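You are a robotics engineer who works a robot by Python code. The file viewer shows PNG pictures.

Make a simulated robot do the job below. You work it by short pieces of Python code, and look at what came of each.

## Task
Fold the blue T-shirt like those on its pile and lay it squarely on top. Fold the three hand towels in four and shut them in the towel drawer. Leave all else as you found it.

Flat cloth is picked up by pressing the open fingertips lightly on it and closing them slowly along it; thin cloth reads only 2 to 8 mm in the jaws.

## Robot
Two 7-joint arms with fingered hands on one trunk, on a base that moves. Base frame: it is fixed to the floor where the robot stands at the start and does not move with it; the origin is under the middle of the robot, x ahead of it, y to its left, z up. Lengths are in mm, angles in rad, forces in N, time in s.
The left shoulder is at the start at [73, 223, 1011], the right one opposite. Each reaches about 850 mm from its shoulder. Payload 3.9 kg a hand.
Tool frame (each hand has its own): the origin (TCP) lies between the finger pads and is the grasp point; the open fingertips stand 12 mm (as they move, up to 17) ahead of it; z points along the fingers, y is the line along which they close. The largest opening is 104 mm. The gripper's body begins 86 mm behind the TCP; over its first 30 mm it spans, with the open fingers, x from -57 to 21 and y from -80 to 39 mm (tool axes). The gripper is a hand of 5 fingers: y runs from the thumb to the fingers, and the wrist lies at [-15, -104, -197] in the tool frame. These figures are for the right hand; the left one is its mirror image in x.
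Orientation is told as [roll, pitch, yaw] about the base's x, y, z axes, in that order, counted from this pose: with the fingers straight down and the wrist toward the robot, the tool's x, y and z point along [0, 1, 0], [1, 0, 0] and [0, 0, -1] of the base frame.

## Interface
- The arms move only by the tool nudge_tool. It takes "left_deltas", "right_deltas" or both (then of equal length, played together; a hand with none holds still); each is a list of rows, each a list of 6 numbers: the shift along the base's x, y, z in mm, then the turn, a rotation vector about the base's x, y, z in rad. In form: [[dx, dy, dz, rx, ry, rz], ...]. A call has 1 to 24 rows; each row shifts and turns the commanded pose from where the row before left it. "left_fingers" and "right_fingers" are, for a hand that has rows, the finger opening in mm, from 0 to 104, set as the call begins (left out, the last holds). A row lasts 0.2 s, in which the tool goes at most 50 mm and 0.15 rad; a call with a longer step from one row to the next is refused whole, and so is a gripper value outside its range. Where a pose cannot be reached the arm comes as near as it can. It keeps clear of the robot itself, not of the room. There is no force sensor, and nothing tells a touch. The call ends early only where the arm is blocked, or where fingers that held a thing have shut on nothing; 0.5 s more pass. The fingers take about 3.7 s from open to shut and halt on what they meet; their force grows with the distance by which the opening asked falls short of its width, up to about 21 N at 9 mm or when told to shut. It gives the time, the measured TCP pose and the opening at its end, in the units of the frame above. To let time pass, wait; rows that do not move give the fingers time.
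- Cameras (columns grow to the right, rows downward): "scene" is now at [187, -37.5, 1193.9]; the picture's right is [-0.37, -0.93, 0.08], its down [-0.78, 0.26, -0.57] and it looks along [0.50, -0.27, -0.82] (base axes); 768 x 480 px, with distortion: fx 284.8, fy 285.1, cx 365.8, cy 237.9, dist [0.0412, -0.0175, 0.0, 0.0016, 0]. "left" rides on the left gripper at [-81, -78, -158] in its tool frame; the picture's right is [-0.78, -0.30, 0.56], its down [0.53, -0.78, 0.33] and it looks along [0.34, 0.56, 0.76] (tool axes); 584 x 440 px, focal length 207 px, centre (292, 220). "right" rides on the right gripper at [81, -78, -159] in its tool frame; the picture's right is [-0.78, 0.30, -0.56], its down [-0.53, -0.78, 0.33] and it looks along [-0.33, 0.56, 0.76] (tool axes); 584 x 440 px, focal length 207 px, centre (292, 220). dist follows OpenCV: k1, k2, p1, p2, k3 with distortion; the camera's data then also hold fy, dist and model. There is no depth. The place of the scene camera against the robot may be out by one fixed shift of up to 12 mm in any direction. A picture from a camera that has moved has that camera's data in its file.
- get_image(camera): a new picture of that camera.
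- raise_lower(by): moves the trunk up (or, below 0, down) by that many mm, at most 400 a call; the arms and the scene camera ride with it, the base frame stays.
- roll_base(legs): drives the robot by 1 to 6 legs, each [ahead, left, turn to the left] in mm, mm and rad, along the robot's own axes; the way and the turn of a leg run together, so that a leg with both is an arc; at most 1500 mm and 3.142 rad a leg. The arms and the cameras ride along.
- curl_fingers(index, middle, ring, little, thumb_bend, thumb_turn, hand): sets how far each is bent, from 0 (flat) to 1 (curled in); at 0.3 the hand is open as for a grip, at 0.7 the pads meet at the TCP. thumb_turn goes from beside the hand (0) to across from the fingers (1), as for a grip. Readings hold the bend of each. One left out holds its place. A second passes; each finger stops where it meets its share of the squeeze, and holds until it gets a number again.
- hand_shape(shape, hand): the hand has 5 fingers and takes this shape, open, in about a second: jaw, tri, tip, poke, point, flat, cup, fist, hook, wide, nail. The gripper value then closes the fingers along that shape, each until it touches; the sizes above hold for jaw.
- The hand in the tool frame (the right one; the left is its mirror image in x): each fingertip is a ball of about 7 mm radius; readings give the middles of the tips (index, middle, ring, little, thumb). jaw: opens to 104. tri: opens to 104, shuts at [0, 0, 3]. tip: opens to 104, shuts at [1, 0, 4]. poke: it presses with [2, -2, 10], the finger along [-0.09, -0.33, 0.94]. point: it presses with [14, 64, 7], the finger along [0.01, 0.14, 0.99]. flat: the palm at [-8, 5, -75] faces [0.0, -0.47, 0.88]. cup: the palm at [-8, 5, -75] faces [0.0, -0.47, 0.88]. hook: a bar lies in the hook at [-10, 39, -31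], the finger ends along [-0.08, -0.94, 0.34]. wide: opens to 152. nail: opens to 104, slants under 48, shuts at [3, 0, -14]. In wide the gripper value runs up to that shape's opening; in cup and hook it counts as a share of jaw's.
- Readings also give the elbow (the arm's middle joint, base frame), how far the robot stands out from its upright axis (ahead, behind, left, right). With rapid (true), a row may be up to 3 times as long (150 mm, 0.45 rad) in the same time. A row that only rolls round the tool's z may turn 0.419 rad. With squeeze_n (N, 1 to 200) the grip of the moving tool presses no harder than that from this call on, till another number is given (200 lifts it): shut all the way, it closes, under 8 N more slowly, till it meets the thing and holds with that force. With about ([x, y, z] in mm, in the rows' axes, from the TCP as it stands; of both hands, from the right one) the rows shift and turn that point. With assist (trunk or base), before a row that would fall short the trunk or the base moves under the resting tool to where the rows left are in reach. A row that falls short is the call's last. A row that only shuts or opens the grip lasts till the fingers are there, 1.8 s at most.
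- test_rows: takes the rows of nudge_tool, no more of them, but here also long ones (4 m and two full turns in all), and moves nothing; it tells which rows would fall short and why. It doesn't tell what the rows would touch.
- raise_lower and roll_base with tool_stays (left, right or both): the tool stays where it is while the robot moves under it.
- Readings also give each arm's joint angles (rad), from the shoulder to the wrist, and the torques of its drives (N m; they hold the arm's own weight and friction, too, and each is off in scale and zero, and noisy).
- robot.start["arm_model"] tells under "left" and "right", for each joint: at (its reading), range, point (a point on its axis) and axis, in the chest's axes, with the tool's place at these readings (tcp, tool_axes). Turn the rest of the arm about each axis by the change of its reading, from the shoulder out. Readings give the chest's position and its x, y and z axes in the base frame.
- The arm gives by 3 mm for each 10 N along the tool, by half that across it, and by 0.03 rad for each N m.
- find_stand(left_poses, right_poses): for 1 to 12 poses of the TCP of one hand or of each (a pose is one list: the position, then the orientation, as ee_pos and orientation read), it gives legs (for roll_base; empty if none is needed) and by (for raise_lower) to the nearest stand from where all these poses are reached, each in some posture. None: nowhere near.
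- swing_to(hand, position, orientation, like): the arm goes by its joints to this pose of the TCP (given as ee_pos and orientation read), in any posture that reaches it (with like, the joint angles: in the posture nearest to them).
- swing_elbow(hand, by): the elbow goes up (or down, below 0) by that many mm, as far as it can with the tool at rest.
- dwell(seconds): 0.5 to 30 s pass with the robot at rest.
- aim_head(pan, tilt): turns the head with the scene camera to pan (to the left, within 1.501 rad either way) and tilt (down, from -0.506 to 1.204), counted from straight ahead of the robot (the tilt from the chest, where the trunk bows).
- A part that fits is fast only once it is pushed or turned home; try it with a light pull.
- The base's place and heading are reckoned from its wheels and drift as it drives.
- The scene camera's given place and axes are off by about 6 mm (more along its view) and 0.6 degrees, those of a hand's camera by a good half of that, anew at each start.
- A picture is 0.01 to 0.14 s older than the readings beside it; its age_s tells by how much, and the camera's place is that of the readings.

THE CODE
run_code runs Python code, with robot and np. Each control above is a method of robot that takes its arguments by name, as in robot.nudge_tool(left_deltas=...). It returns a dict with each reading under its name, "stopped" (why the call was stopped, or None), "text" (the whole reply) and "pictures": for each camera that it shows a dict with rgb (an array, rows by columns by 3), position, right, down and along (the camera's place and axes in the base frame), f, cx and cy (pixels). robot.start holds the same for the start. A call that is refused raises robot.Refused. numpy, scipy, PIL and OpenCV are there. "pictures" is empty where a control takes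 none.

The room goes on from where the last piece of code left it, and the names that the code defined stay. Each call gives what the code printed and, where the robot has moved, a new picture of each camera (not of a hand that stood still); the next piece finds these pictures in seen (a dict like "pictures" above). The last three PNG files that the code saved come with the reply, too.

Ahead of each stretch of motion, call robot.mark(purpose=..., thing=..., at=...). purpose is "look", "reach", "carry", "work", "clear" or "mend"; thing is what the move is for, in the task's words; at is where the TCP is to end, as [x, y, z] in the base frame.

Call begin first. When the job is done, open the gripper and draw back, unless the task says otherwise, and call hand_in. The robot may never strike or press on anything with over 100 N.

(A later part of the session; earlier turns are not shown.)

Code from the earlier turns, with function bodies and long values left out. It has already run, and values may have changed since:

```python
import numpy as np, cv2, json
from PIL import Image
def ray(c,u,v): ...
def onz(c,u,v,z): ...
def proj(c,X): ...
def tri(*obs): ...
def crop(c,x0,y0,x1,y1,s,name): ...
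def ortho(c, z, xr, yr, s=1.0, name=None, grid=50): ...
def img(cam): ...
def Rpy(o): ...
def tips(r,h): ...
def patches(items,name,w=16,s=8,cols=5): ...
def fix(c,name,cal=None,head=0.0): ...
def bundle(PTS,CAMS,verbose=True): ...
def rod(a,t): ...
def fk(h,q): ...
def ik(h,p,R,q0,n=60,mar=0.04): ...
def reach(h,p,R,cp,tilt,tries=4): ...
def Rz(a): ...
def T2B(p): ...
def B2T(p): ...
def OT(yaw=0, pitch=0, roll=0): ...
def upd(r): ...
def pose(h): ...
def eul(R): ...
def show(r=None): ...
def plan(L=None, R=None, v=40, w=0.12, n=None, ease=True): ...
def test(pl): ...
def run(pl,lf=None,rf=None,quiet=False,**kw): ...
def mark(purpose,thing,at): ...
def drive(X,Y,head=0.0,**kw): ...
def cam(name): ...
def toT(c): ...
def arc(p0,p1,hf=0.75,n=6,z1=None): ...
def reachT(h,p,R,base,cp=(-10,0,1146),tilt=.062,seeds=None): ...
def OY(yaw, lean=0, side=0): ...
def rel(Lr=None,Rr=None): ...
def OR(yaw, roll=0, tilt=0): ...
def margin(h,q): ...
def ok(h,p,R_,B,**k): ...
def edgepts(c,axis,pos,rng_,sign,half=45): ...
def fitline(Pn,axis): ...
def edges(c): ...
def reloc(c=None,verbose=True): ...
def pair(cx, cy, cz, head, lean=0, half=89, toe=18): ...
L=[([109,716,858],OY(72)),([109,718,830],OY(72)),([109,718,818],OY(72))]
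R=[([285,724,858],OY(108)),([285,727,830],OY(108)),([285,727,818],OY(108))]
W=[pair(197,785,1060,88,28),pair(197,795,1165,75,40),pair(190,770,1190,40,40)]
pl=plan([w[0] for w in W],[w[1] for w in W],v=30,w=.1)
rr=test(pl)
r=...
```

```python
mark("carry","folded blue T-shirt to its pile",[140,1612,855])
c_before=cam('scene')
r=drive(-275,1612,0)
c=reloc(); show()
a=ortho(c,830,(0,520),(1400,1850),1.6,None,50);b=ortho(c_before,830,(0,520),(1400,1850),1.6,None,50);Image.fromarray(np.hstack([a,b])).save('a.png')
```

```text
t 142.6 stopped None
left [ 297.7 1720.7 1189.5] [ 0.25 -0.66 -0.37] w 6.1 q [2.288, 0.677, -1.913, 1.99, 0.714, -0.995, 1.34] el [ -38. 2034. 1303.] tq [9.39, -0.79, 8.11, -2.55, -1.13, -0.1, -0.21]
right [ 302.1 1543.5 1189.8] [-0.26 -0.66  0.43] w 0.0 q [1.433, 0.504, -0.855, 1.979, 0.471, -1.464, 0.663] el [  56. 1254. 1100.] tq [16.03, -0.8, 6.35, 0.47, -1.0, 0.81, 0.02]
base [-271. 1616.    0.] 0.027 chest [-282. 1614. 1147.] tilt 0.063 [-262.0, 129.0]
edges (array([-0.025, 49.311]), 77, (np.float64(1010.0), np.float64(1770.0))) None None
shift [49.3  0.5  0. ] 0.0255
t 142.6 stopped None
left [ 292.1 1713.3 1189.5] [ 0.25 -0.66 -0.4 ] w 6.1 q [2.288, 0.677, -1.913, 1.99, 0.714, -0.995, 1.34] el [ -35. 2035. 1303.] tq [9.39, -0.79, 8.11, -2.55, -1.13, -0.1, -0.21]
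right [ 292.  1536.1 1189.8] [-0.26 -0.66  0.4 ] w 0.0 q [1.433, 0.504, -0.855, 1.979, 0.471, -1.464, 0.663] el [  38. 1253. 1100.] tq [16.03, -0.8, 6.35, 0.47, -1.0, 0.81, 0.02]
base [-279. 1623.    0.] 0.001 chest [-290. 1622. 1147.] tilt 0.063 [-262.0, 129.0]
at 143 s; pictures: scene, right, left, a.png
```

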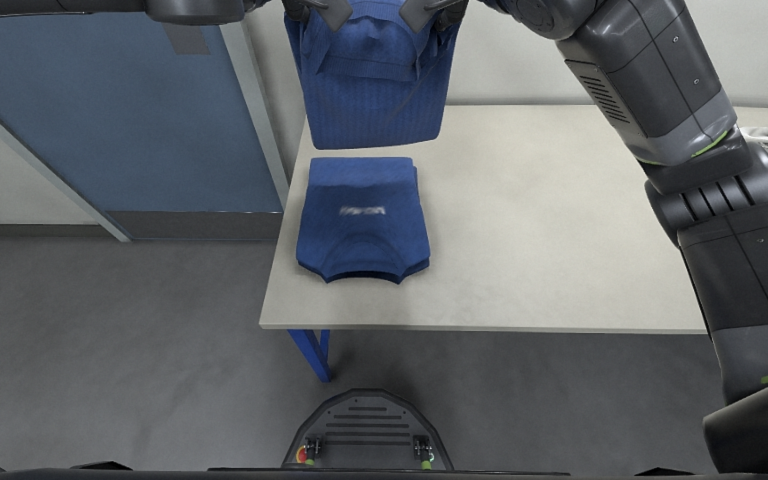

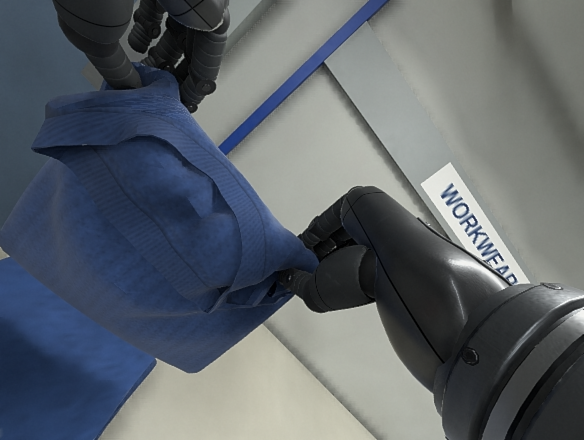

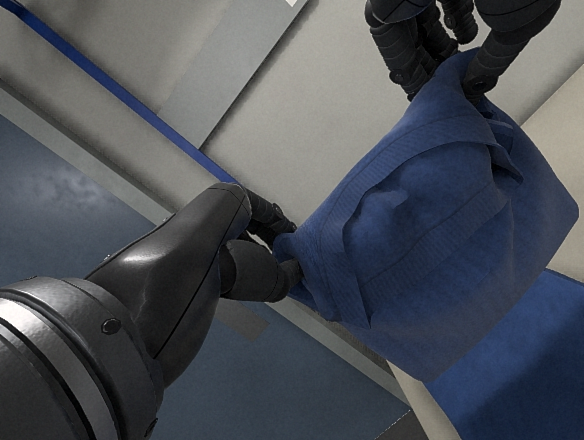

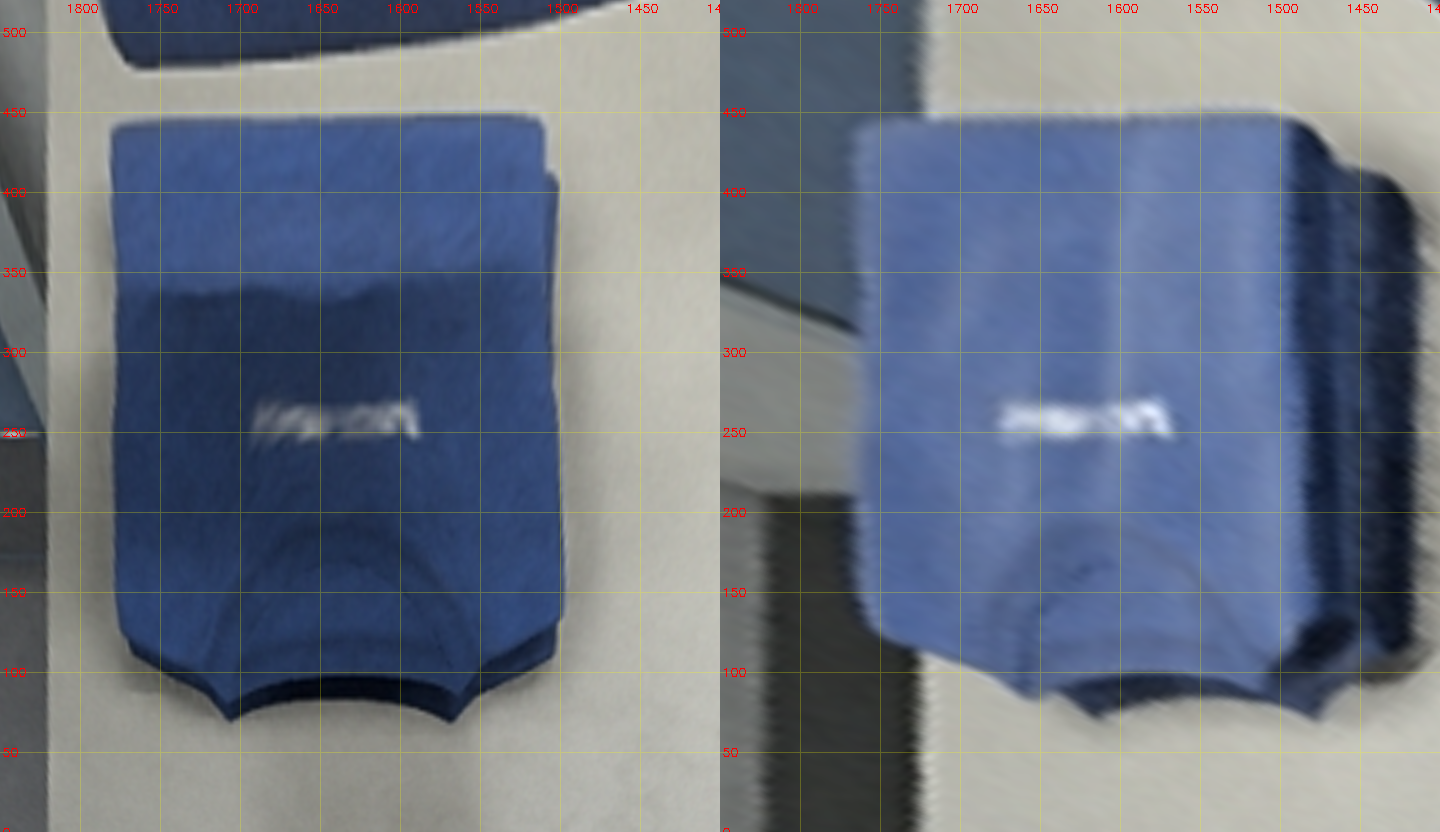

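```python
cl=cam('left');cr=cam('right')
print('BR',tri((c,438,138),(cr,190,374),(cl,580,220)))
print('BL',tri((c,315,149),(cl,430,384),(cr,-3,246)))
print('pile far R',tri((c,411,157),(cr,157,360)))
crop(c,260,0,490,300,3,'a.png')
```

```text
BR (array([ 334.1, 1485.4,  966. ]), [3.0, 0.5, 2.5])
BL (array([ 306.8, 1736.8,  960.1]), [0.4, 0.5, 0.5])
pile far R (array([ 378.7, 1519.7,  885.1]), [4.3, 4.3])
at 143 s; pictures: a.png
```

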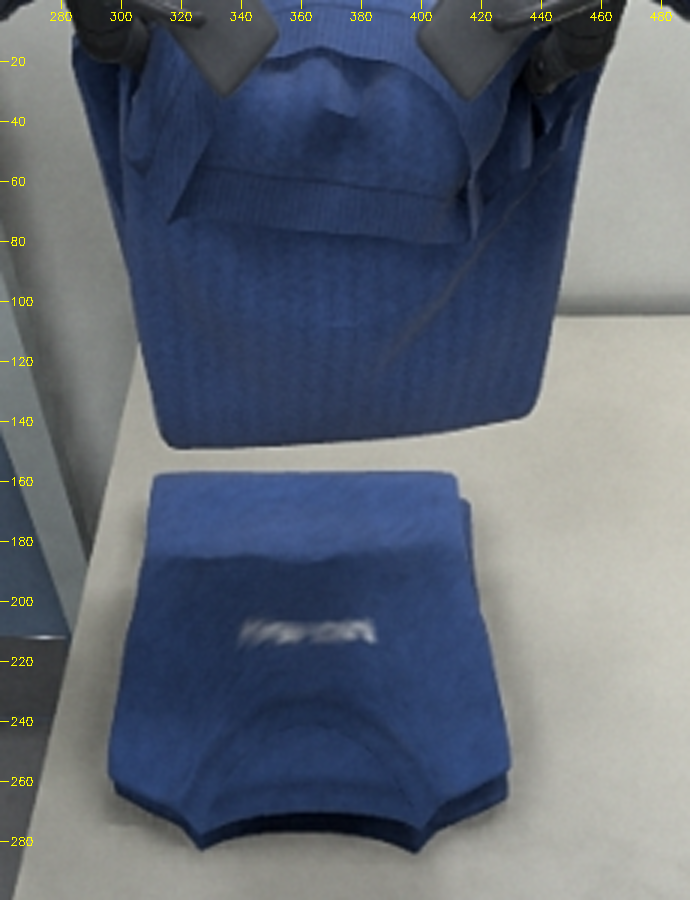

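```python
W=[pair(395,1652,1105,-3,25),pair(415,1653,1058,-3,18),pair(360,1648,1000,-2,8),pair(290,1643,945,0,-10)]
pl=plan([w[0] for w in W],[w[1] for w in W],v=16,w=.08); rr=test(pl)
if 'every row' in rr['text']:
    r=run(pl)
    c=cam('scene');ortho(c,840,(0,520),(1400,1850),1.6,'a.png',50)
```

```text
N 27 every row is in reach
left fingertips at the last pose, as now bent (base frame): [[703.0, 1229.0, 939.0], [701.0, 1245.0, 938.0], [702.0, 1263.0, 942.0], [707.0, 1276.0, 953.0], [684.0, 1232.0, 945.0]]
right fingertips at the last pose, as now bent (base frame): [[718.0, 1064.0, 939.0], [720.0, 1049.0, 937.0], [723.0, 1034.0, 942.0], [733.0, 1022.0, 954.0], [700.0, 1054.0, 944.0]]
t 150.0 stopped None
left [ 289.3 1732.2  944.3] [-0.06  0.16 -0.32] w 6.1 q [1.97, 0.527, -2.047, 1.525, 1.606, -0.874, 0.724] el [  27. 1994. 1233.] tq [12.32, 0.18, 7.3, -1.06, -0.31, 0.42, -0.18]
right [ 289.4 1553.   945.3] [0.05 0.17 0.32] w 0.0 q [1.237, 0.346, -0.904, 1.477, 0.888, -1.583, 0.545] el [  41. 1301. 1035.] tq [19.02, -0.57, 6.19, 3.19, -0.15, 0.38, 0.02]
base [-279. 1623.    0.] 0.001 chest [-289. 1622. 1147.] tilt 0.064 [-262.0, 129.0]
at 151 s; pictures: scene, right, left, a.png
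```

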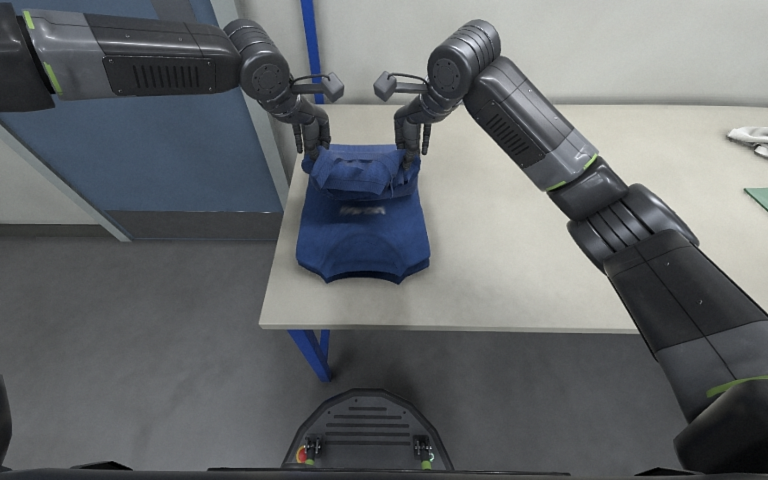

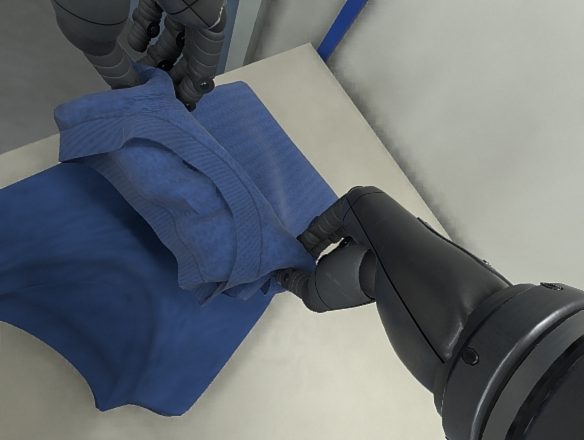

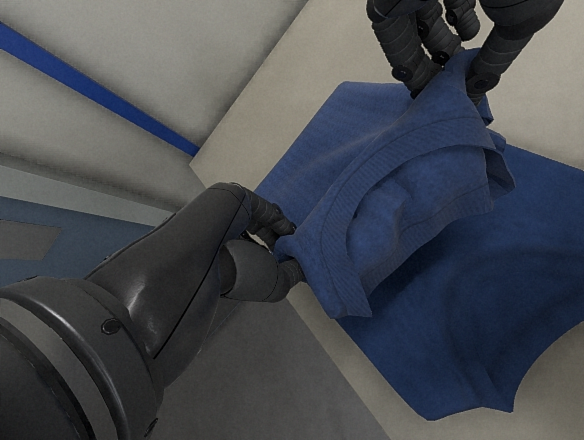

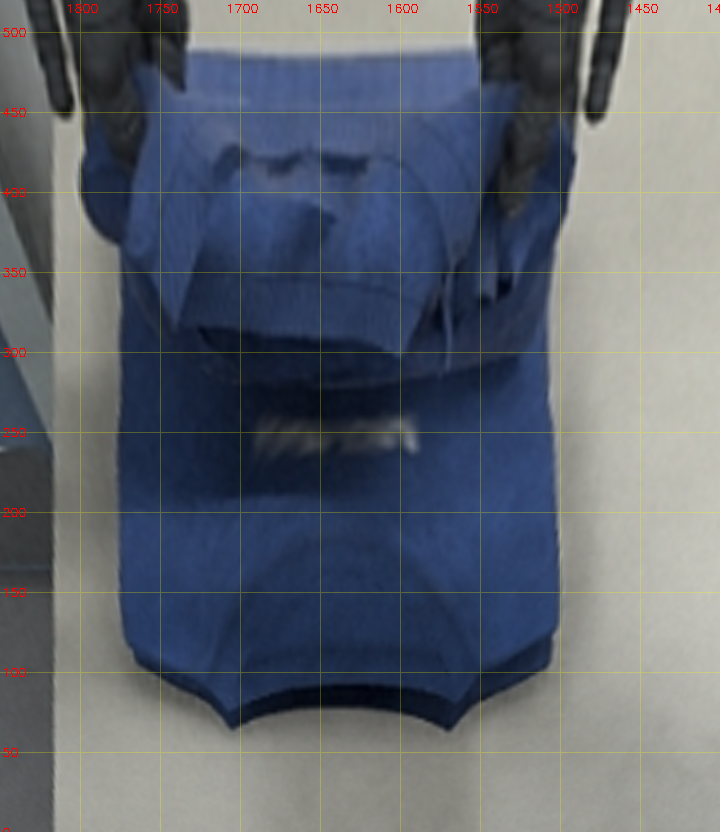

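```python
cl=cam('left');cr=cam('right')
print('neck L tip',tri((cl,372,316),(cr,60,162),(c,320,189)))
print('neck R tip',tri((cl,515,188),(cr,200,304),(c,392,198)))
for z in(835,845,855): print(z,'far L',onz(cr,243,81,z).round(),'far R',onz(cl,343,82,z).round(),onz(c,365,145,z).round())
crop(c,280,110,450,300,5,'a.png')
```

```text
neck L tip (array([ 217.9, 1720. ,  934.5]), [0.4, 0.3, 0.6])
neck R tip (array([ 214.1, 1580.5,  915.4]), [0.4, 1.0, 0.9])
835 far L [ 482. 1785.  835.] far R [ 482. 1509.  835.] [ 490. 1636.  835.]
845 far L [ 473. 1779.  845.] far R [ 473. 1515.  845.] [ 477. 1635.  845.]
855 far L [ 463. 1772.  855.] far R [ 464. 1521.  855.] [ 463. 1635.  855.]
at 151 s; pictures: a.png
```

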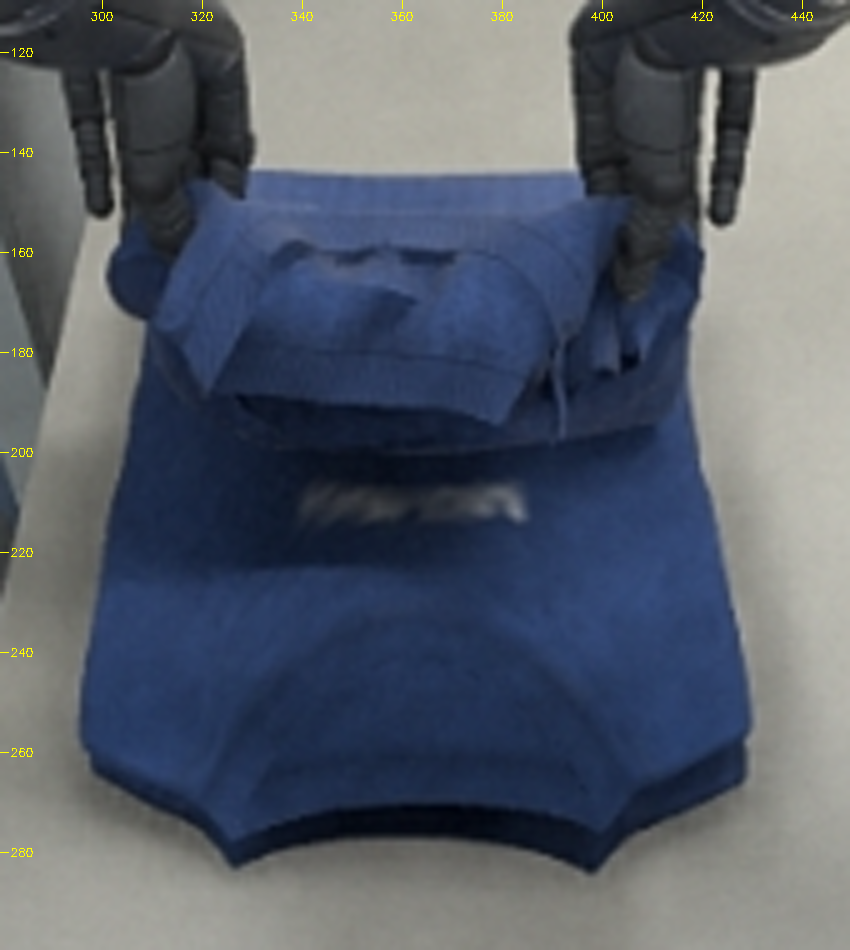

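```python
W=[pair(245,1641,895,0,-10),pair(214,1640,858,0,-3)]
r=run(plan([w[0] for w in W],[w[1] for w in W],v=14,w=.08))
c=cam('scene');ortho(c,845,(0,520),(1400,1850),1.6,'a.png',50);
```

```text
t 153.3 stopped None
left [ 215.7 1728.5  860.9] [-0.02  0.05 -0.31] w 6.1 q [1.913, 0.609, -2.19, 1.918, 0.972, -0.778, 1.335] el [  20. 2018. 1208.] tq [8.67, -1.04, 4.73, 0.57, 0.19, -0.28, -0.22]
right [ 215.7 1551.6  863.4] [0.02 0.04 0.31] w 0.0 q [0.974, 0.51, -0.99, 1.888, 0.654, -1.47, 0.757] el [ -13. 1253.  971.] tq [9.49, 1.24, 2.31, 2.26, 0.69, -0.89, -0.06]
base [-279. 1623.    0.] 0.001 chest [-290. 1622. 1145.] tilt 0.065 [-262.0, 129.0]
at 154 s; pictures: scene, right, left, a.png
```

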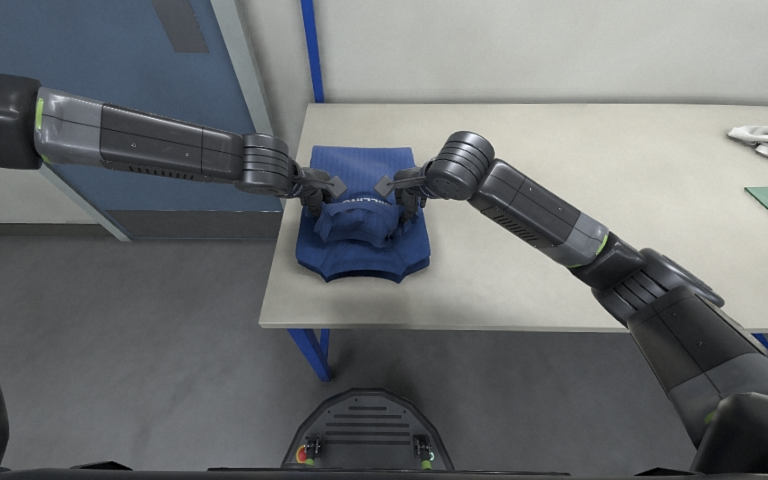

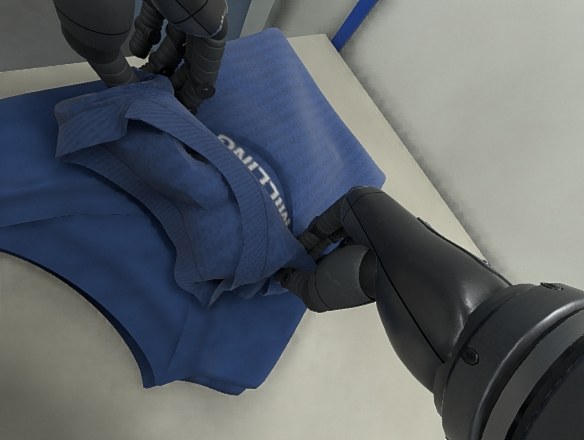

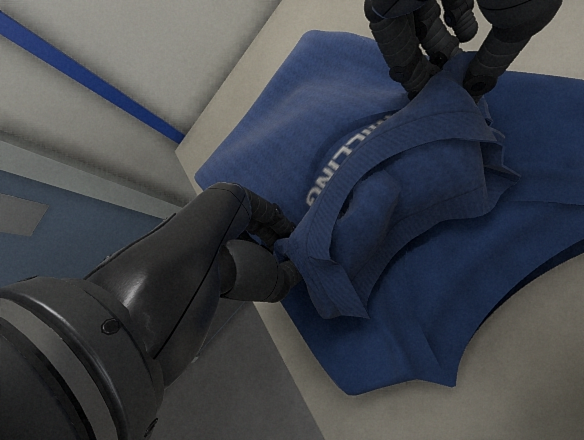

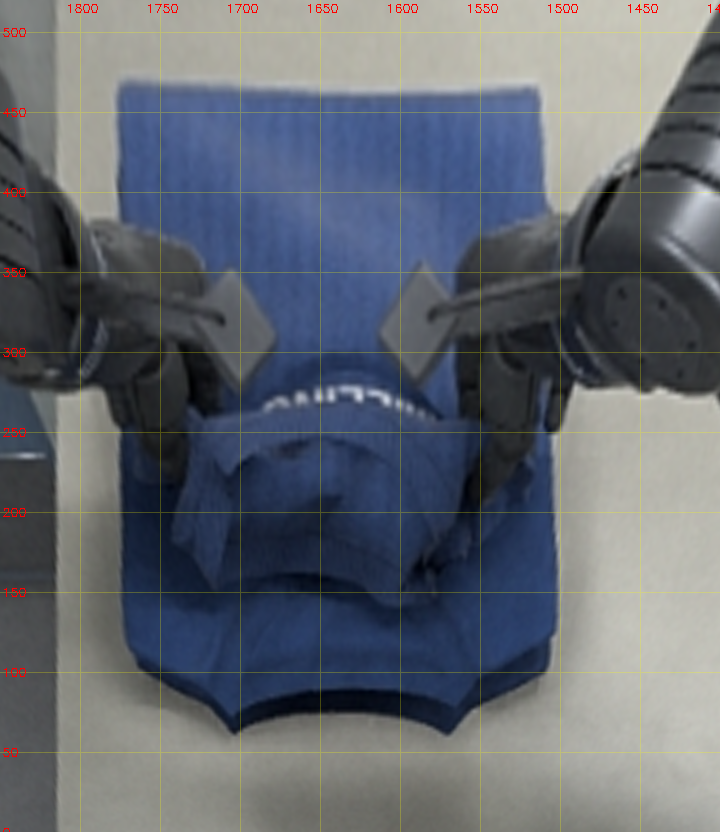

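```python
mark("clear","folded blue T-shirt on its pile",[150,1640,930])
Lr=[[-1,0.5,0.5]]+[[-3,0.9,-0.2]]*12+[[0,0,0]]
Rr=[[-1,-0.5,1.5]]+[[-3,-0.9,-0.2]]*12+[[0,0,0]]
r=run(rel(Lr,Rr),lf=84,rf=84)
c=cam('scene');ortho(c,850,(0,520),(1400,1850),1.6,'a.png',50);
```

```text
t 157.5 stopped None
left [ 179.  1739.7  859.7] [-0.02  0.04 -0.31] w 82.8 q [1.909, 0.693, -2.187, 2.07, 0.866, -0.846, 1.414] el [   5. 2041. 1202.] tq [7.56, -0.67, 3.24, 0.83, 0.49, -0.43, -0.25]
right [ 178.1 1540.   859.8] [0.02 0.03 0.31] w 82.3 q [0.911, 0.579, -0.986, 2.044, 0.627, -1.506, 0.817] el [ -33. 1233.  963.] tq [10.51, 1.87, 4.1, 3.0, 0.48, -0.37, 0.02]
base [-279. 1623.    0.] 0.001 chest [-290. 1622. 1145.] tilt 0.065 [-262.0, 129.0]
at 158 s; pictures: scene, right, left, a.png
```

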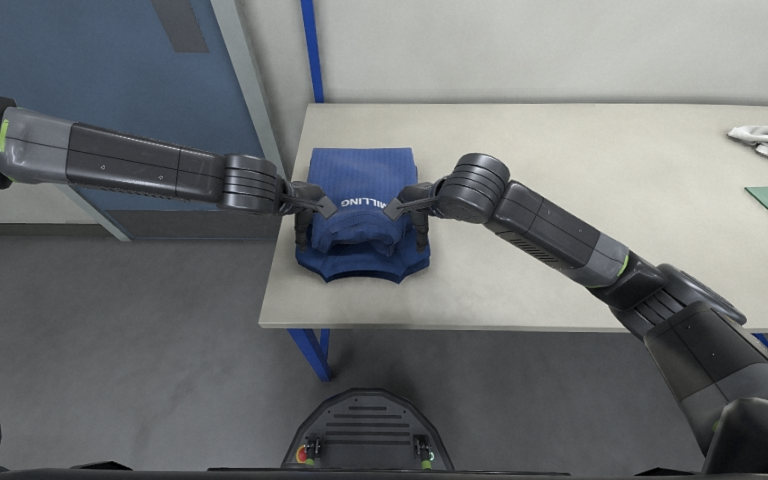

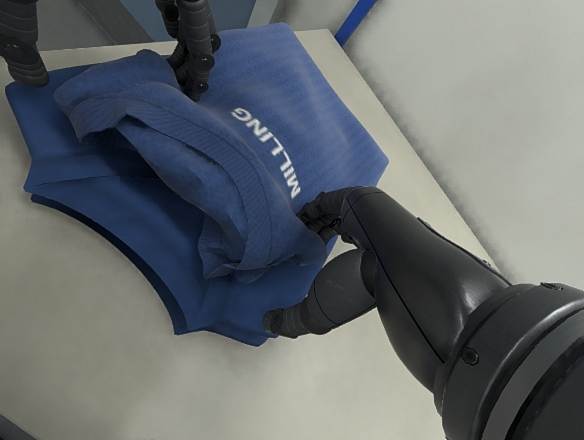

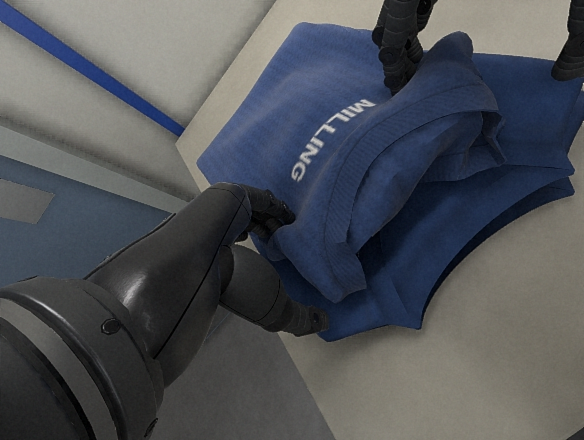

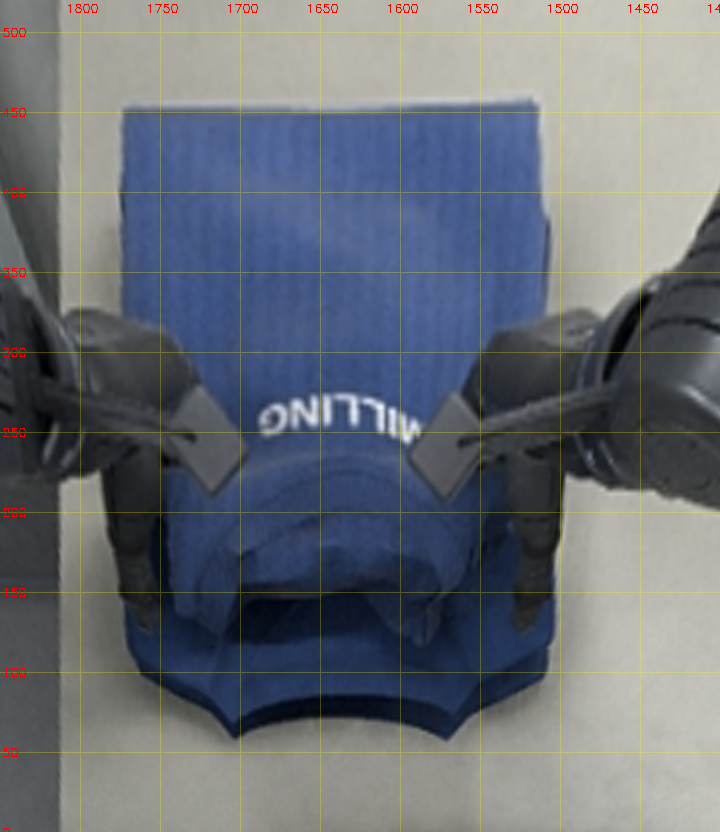

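```python
cl=cam('left');cr=cam('right')
crop(cl,230,10,584,360,3,'a.png');crop(cr,0,20,350,360,3,'b.png');crop(c,285,170,440,295,7,'c.png')
```

```text
at 158 s; pictures: a.png, b.png, c.png
```

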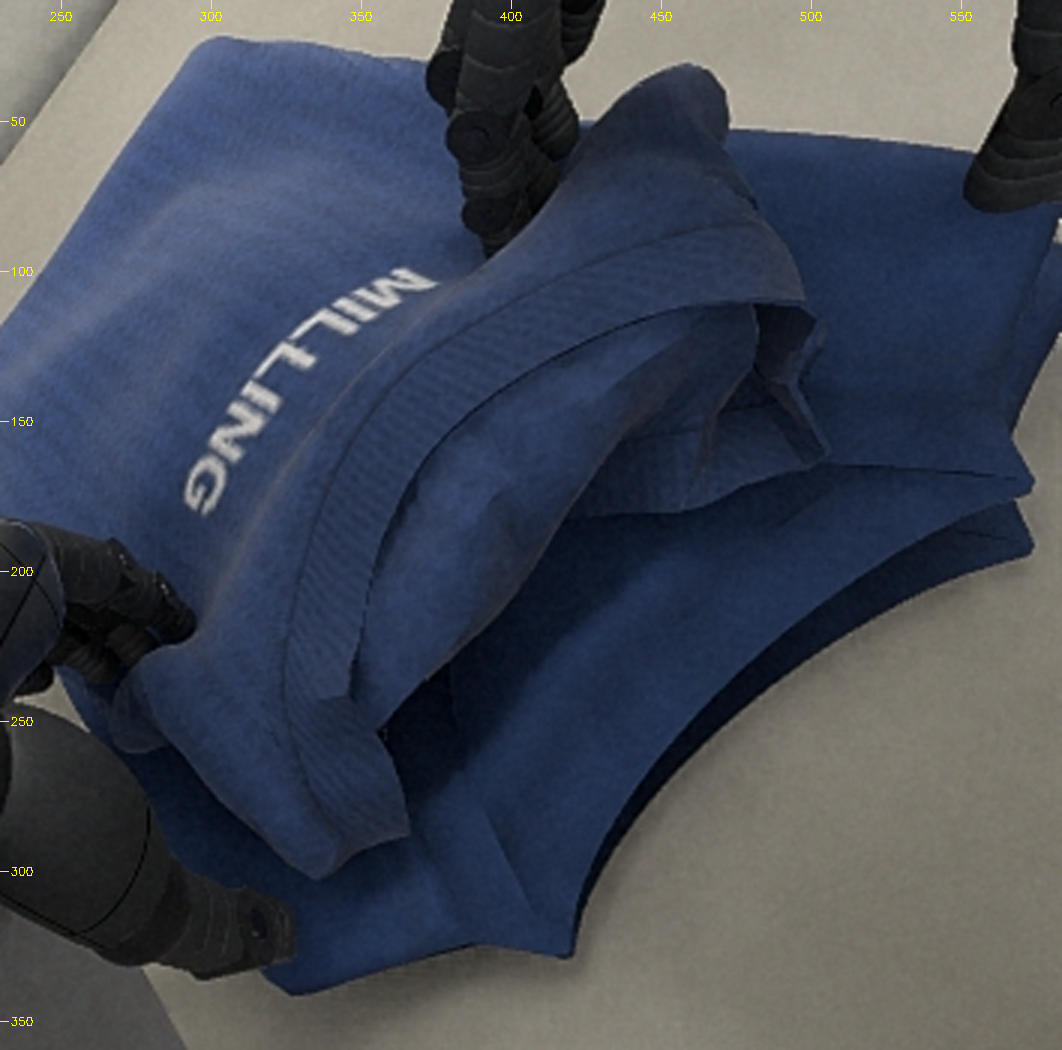

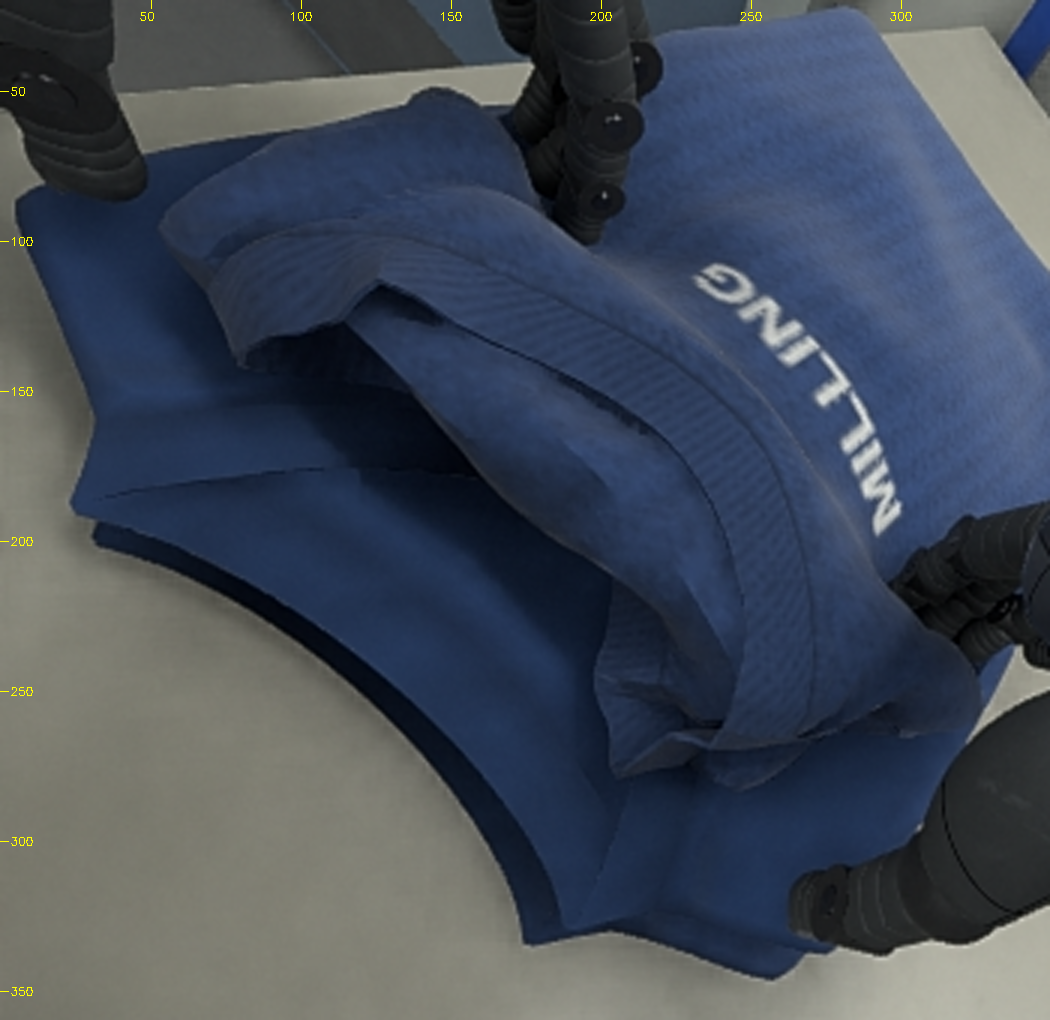

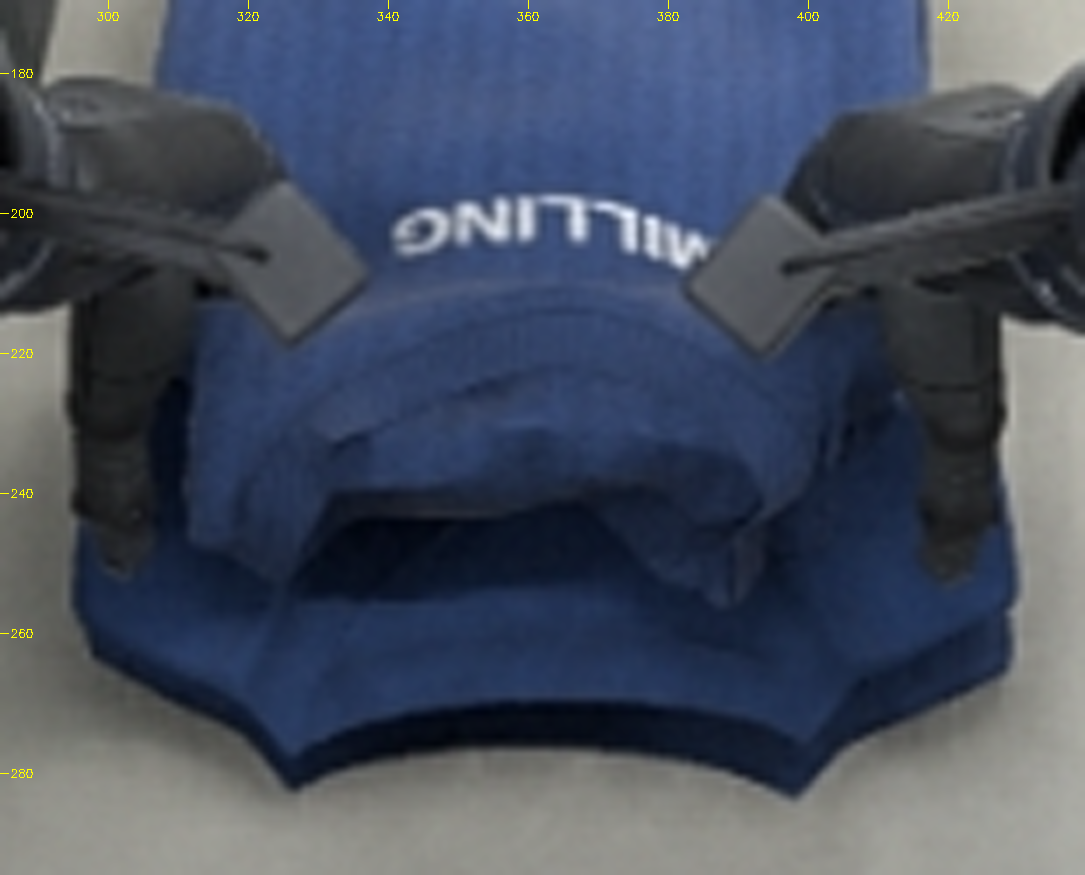

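```python
print('neck L',tri((cl,365,287),(cr,80,142),(c,323,252)))
print('neck R',tri((cl,505,162),(cr,205,278),(c,388,255)))
print('pile neck L',tri((cl,419,328),(cr,24,190),(c,326.5,277.5)),'R',tri((cl,573,172),(cr,188,329),(c,399,278)))
print('hump top',tri((cl,365,165),(cr,215,165),(c,364,222)))
print('far L',tri((cr,274,23),(c,313,148)),'far R',tri((cl,301,22),(c,410,148)))
mark("mend","blue T-shirt, draw the collar out",[120,1715,858])
pL,RL=pose('left');pR,RR=pose('right')
L=[(pL+[2,2,35],RL),([135,1725,915],OR(-60,12)),([105,1718,905],OR(-85,22))]
R=[(pR+[2,-2,35],RR),([135,1562,915],OR(60,-12)),([100,1574,905],OR(85,-22))]
pl=plan(L,R,v=20); rr=test(pl)
if 'every row' in rr['text']:
    r=run(pl,lf=44,rf=44)
    c=cam('scene');cl=cam('left');cr=cam('right');crop(c,285,130,440,295,6,'c.png');crop(cl,130,100,430,400,3,'a.png');crop(cr,150,100,450,400,3,'b.png')
```

```text
neck L (array([ 127. , 1715.1,  843.6]), [0.5, 1.7, 2.2])
neck R (array([ 120.7, 1585.4,  845.4]), [0.9, 1.8, 1.4])
pile neck L (array([  84.6, 1709.4,  819.4]), [0.7, 0.3, 0.9]) R (array([  89.9, 1561.1,  814. ]), [2.8, 0.3, 3.1])
hump top (array([ 178.7, 1640.9,  877.5]), [4.1, 4.3, 6.2])
far L (array([ 407.1, 1768. ,  873.7]), [8.2, 8.2]) far R (array([ 419. , 1520.9,  873.5]), [2.1, 2.1])
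N 14 every row is in reach
left fingertips at the last pose, as now bent (base frame): [[513.0, 1151.0, 896.0], [528.0, 1155.0, 902.0], [541.0, 1156.0, 912.0], [550.0, 1158.0, 932.0], [496.0, 1249.0, 900.0]]
right fingertips at the last pose, as now bent (base frame): [[513.0, 1104.0, 896.0], [529.0, 1105.0, 902.0], [543.0, 1105.0, 911.0], [551.0, 1107.0, 932.0], [522.0, 1006.0, 900.0]]
t 161.0 stopped None
left [ 103.3 1718.8  901.9] [ 0.38  0.01 -1.47] w 45.0 q [1.974, 0.873, -2.183, 2.309, 0.998, -0.532, 0.133] el [ -38. 2085. 1211.] tq [8.41, -1.11, 6.44, 0.47, -0.11, 0.52, -0.11]
right [  98.7 1573.6  902.5] [-0.38  0.01  1.48] w 42.9 q [1.018, 0.728, -1.101, 2.288, 0.974, -1.201, -0.204] el [ -39. 1194. 1007.] tq [11.38, 1.61, 5.95, 2.59, -0.17, 0.75, 0.04]
base [-279. 1623.    0.] 0.001 chest [-292. 1622. 1149.] tilt 0.061 [-262.0, 129.0]
at 161 s; pictures: scene, right, left, c.png, a.png, b.png
```

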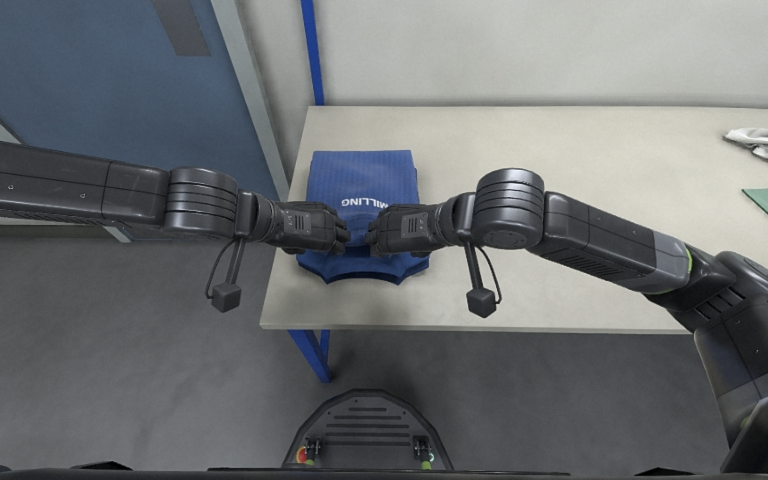

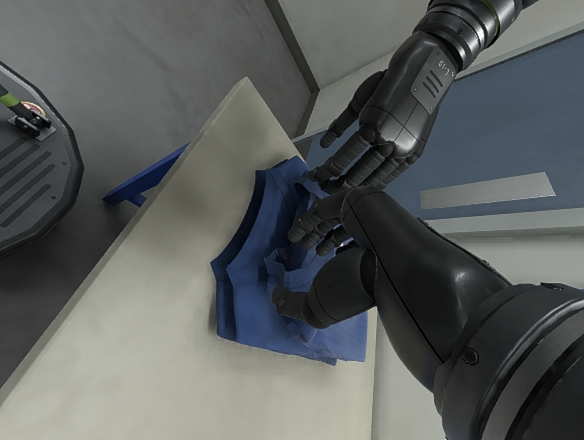

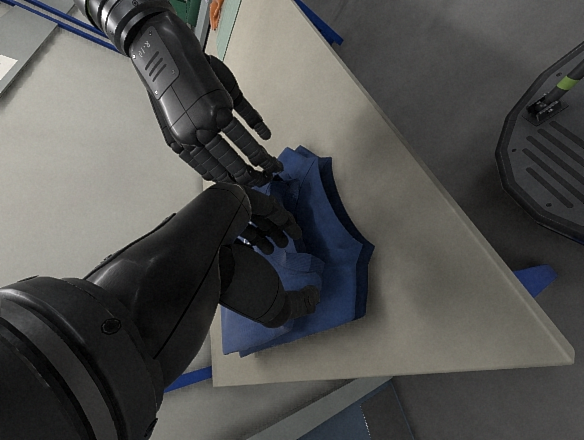

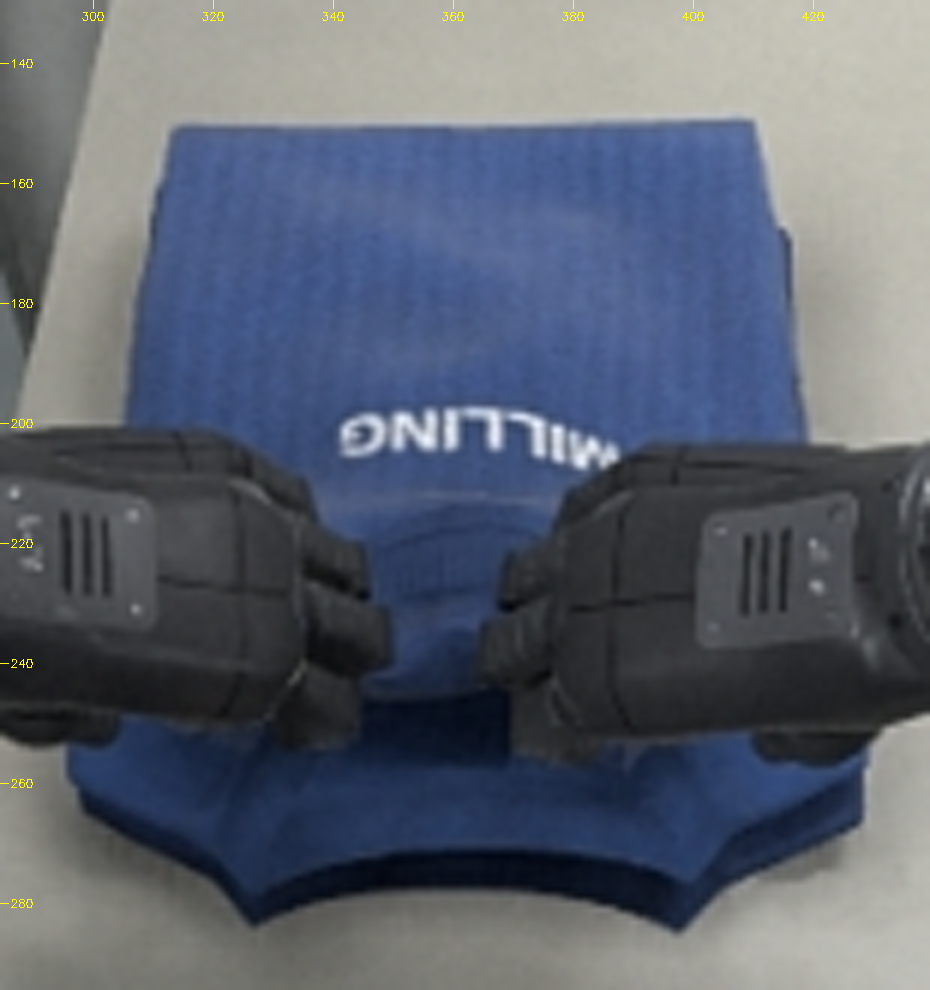

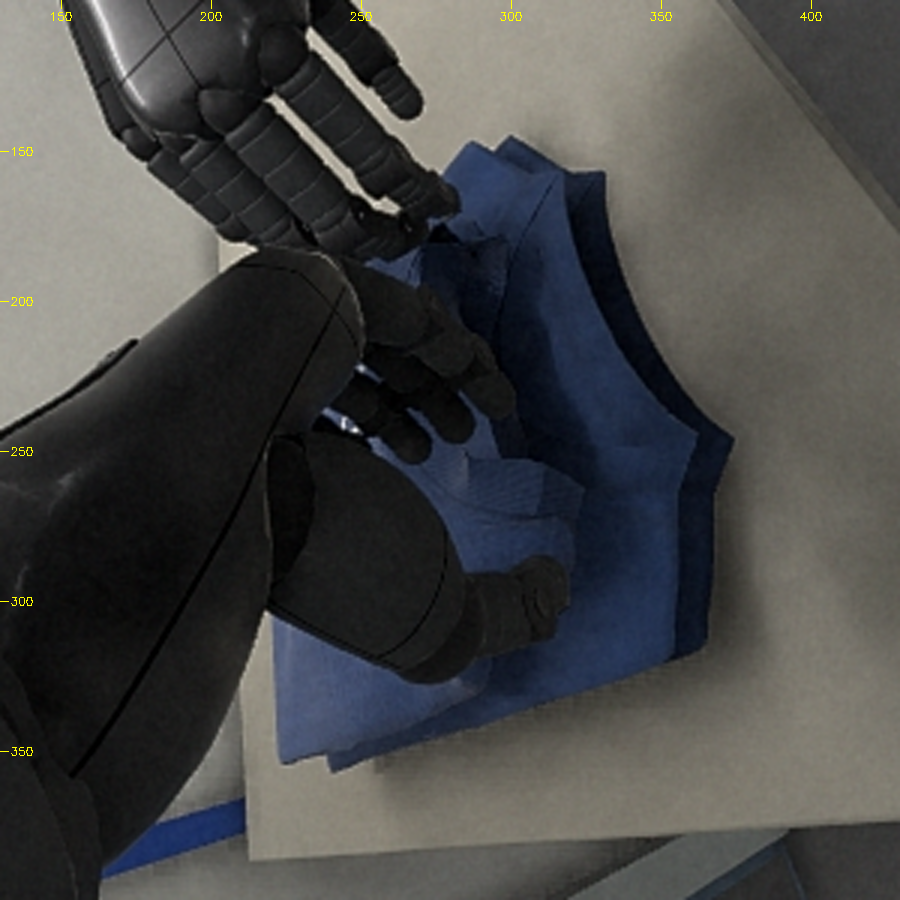

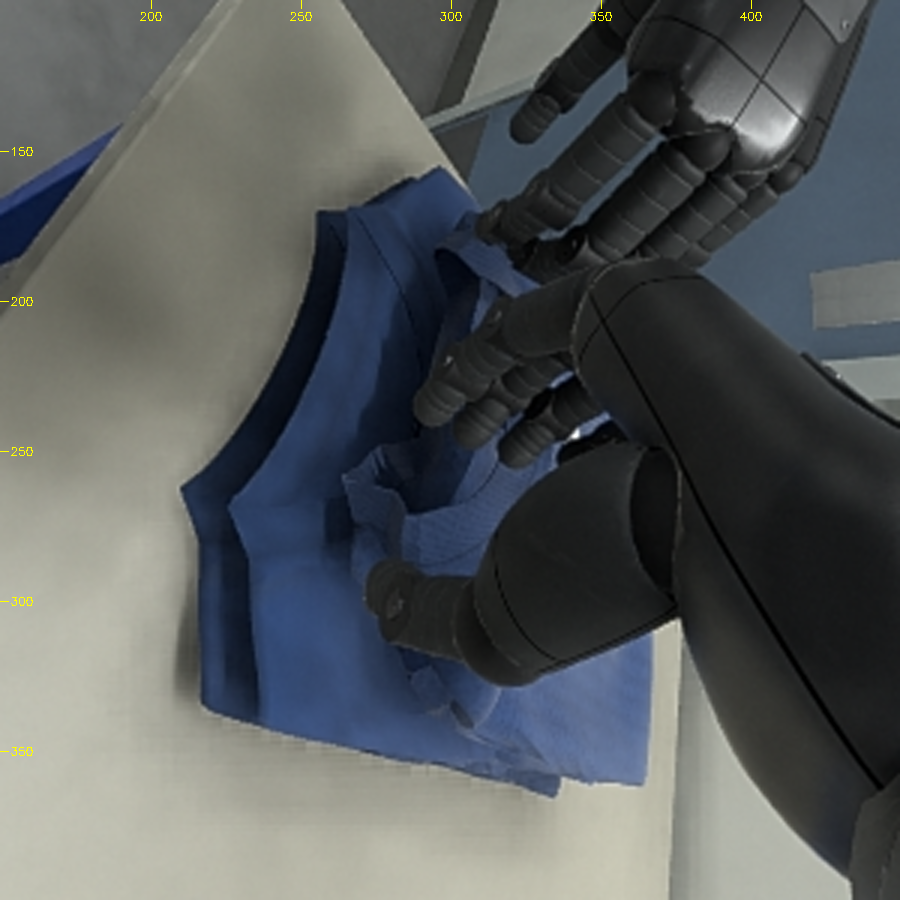

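```python
L=[([122,1718,862],OR(-85,25)),([137,1718,843],OR(-85,28))]
R=[([116,1580,862],OR(85,-25)),([131,1581,843],OR(85,-28))]
r=run(plan(L,R,v=14))
r=run(rel([[0,0,0]]*9,[[0,0,0]]*9),lf=0,rf=0,quiet=True)
for h in('left','right'): print(r[h+'_fingertips'],r[h+'_width'])
L=[([125,1718,872],OR(-85,22)),([98,1716,885],OR(-85,15))]
R=[([120,1577,872],OR(85,-22)),([96,1570,885],OR(85,-15))]
r=run(plan(L,R,v=12))
c=cam('scene');cl=cam('left');cr=cam('right');crop(cl,130,100,430,400,3,'a.png');crop(cr,150,100,450,400,3,'b.png')
```

```text
t 162.5 stopped None
left [ 133.  1716.1  849.6] [ 0.49 -0.01 -1.49] w 45.0 q [1.712, 0.859, -2.108, 2.196, 0.656, -0.51, 0.204] el [ -25. 2081. 1156.] tq [5.71, -0.21, 3.04, -0.97, -0.1, -1.06, -0.34]
right [ 127.  1583.1  849.2] [-0.49 -0.01  1.49] w 43.0 q [0.899, 0.703, -1.173, 2.176, 0.749, -1.033, -0.288] el [ -54. 1201.  978.] tq [9.58, 3.19, 3.19, 0.13, -0.24, -0.48, -0.08]
base [-280. 1623.    0.] 0.001 chest [-295. 1622. 1149.] tilt 0.057 [-262.0, 129.0]
[[-4.6, 21.0, 2.1], [9.8, -7.7, -0.3], [27.5, 7.8, 0.0], [43.4, 10.8, -12.2], [-3.1, 12.9, -4.8]] 3.1
[[2.7, 9.0, 4.6], [-13.8, 0.1, 2.8], [-27.6, 0.6, 0.6], [-42.0, 0.9, -11.7], [-1.0, 2.3, 2.0]] 0.0
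STOPPED time: 169.5
left_ee_pos: [507.8, 1199.9, 878.3]
left_orientation: [0.284, 0.005, -1.354]
left_width: 0.0
left_shape: jaw
left_bend: [0.64, 0.72, 0.72, 0.72, 0.7, 1.0]
left_fingertips: [[-6.0, 14.4, 4.9], [11.1, -1.4, 2.9], [27.0, 0.1, -0.2], [42.3, 1.6, -12.8], [-1.9, 1.9, 3.5]]
left_joint angles: [1.93, 0.846, -2.196, 2.222, 1.189, -0.473, -0.023]
left_joint torques: [8.57, -1.11, 6.55, 0.37, 0.0, 0.52, -0.18]
left_elbow: [329.0, 1541.0, 1202.0]
right_ee_pos: [526.0, 1052.4, 878.1]
right_orientation: [-0.288, 0.012, 1.608]
right_width: 0.0
right_shape: jaw
right_bend: [0.65, 0.71, 0.72, 0.72, 0.7, 1.0]
right_fingertips: [[6.0, 8.7, 5.8], [-11.2, 1.0, 4.8], [-27.6, 0.6, 0.6], [-42.0, 0.9, -11.7], [0.4, 1.5, 3.1]]
right_joint angles: [1.002, 0.73, -1.112, 2.194, 1.066, -1.159, -0.267]
right_joint torques: [11.71, 1.91, 6.34, 3.04, 0.08, 0.64, 0.06]
right_elbow: [428.0, 660.0, 1002.1]
left joints allow a turn about the tool's z of: [0.0, -1.745]
right joints allow a turn about the tool's z of: [2.094, -3.491]
trunk travel left (down, up): [-263.0, 129.0]
robot x, y, heading: [137.6, 1056.5, 0.127]
stands out: [430.0, 390.0, 530.0, 500.0]
chest position: [125.7, 1054.5, 1147.6]
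chest axes: [[0.9905, 0.123, -0.0618], [-0.1232, 0.9924, -0.0003], [0.0613, 0.0079, 0.9981]]
head pan, tilt: [0.0, 0.881]
stopped in row 5 (left hand): the held thing left the tool; the commanded pose is now the measured one
t 169.5 stopped stopped in row 5 (left hand): the held thing left the tool; the commanded pose is now the measured one
left [ 105.8 1718.5  878.3] [ 0.28  0.01 -1.48] w 0.0 q [1.93, 0.846, -2.196, 2.222, 1.189, -0.473, -0.023] el [ -29. 2079. 1202.] tq [8.57, -1.11, 6.55, 0.37, 0.0, 0.52, -0.18]
right [ 105.4 1569.9  878.1] [-0.29  0.01  1.48] w 0.0 q [1.002, 0.73, -1.112, 2.194, 1.066, -1.159, -0.267] el [ -41. 1193. 1002.] tq [11.71, 1.91, 6.34, 3.04, 0.08, 0.64, 0.06]
base [-279. 1623.    0.] 0.001 chest [-291. 1622. 1148.] tilt 0.062 [-263.0, 129.0]
at 170 s; pictures: scene, right, left, a.png, b.png
```

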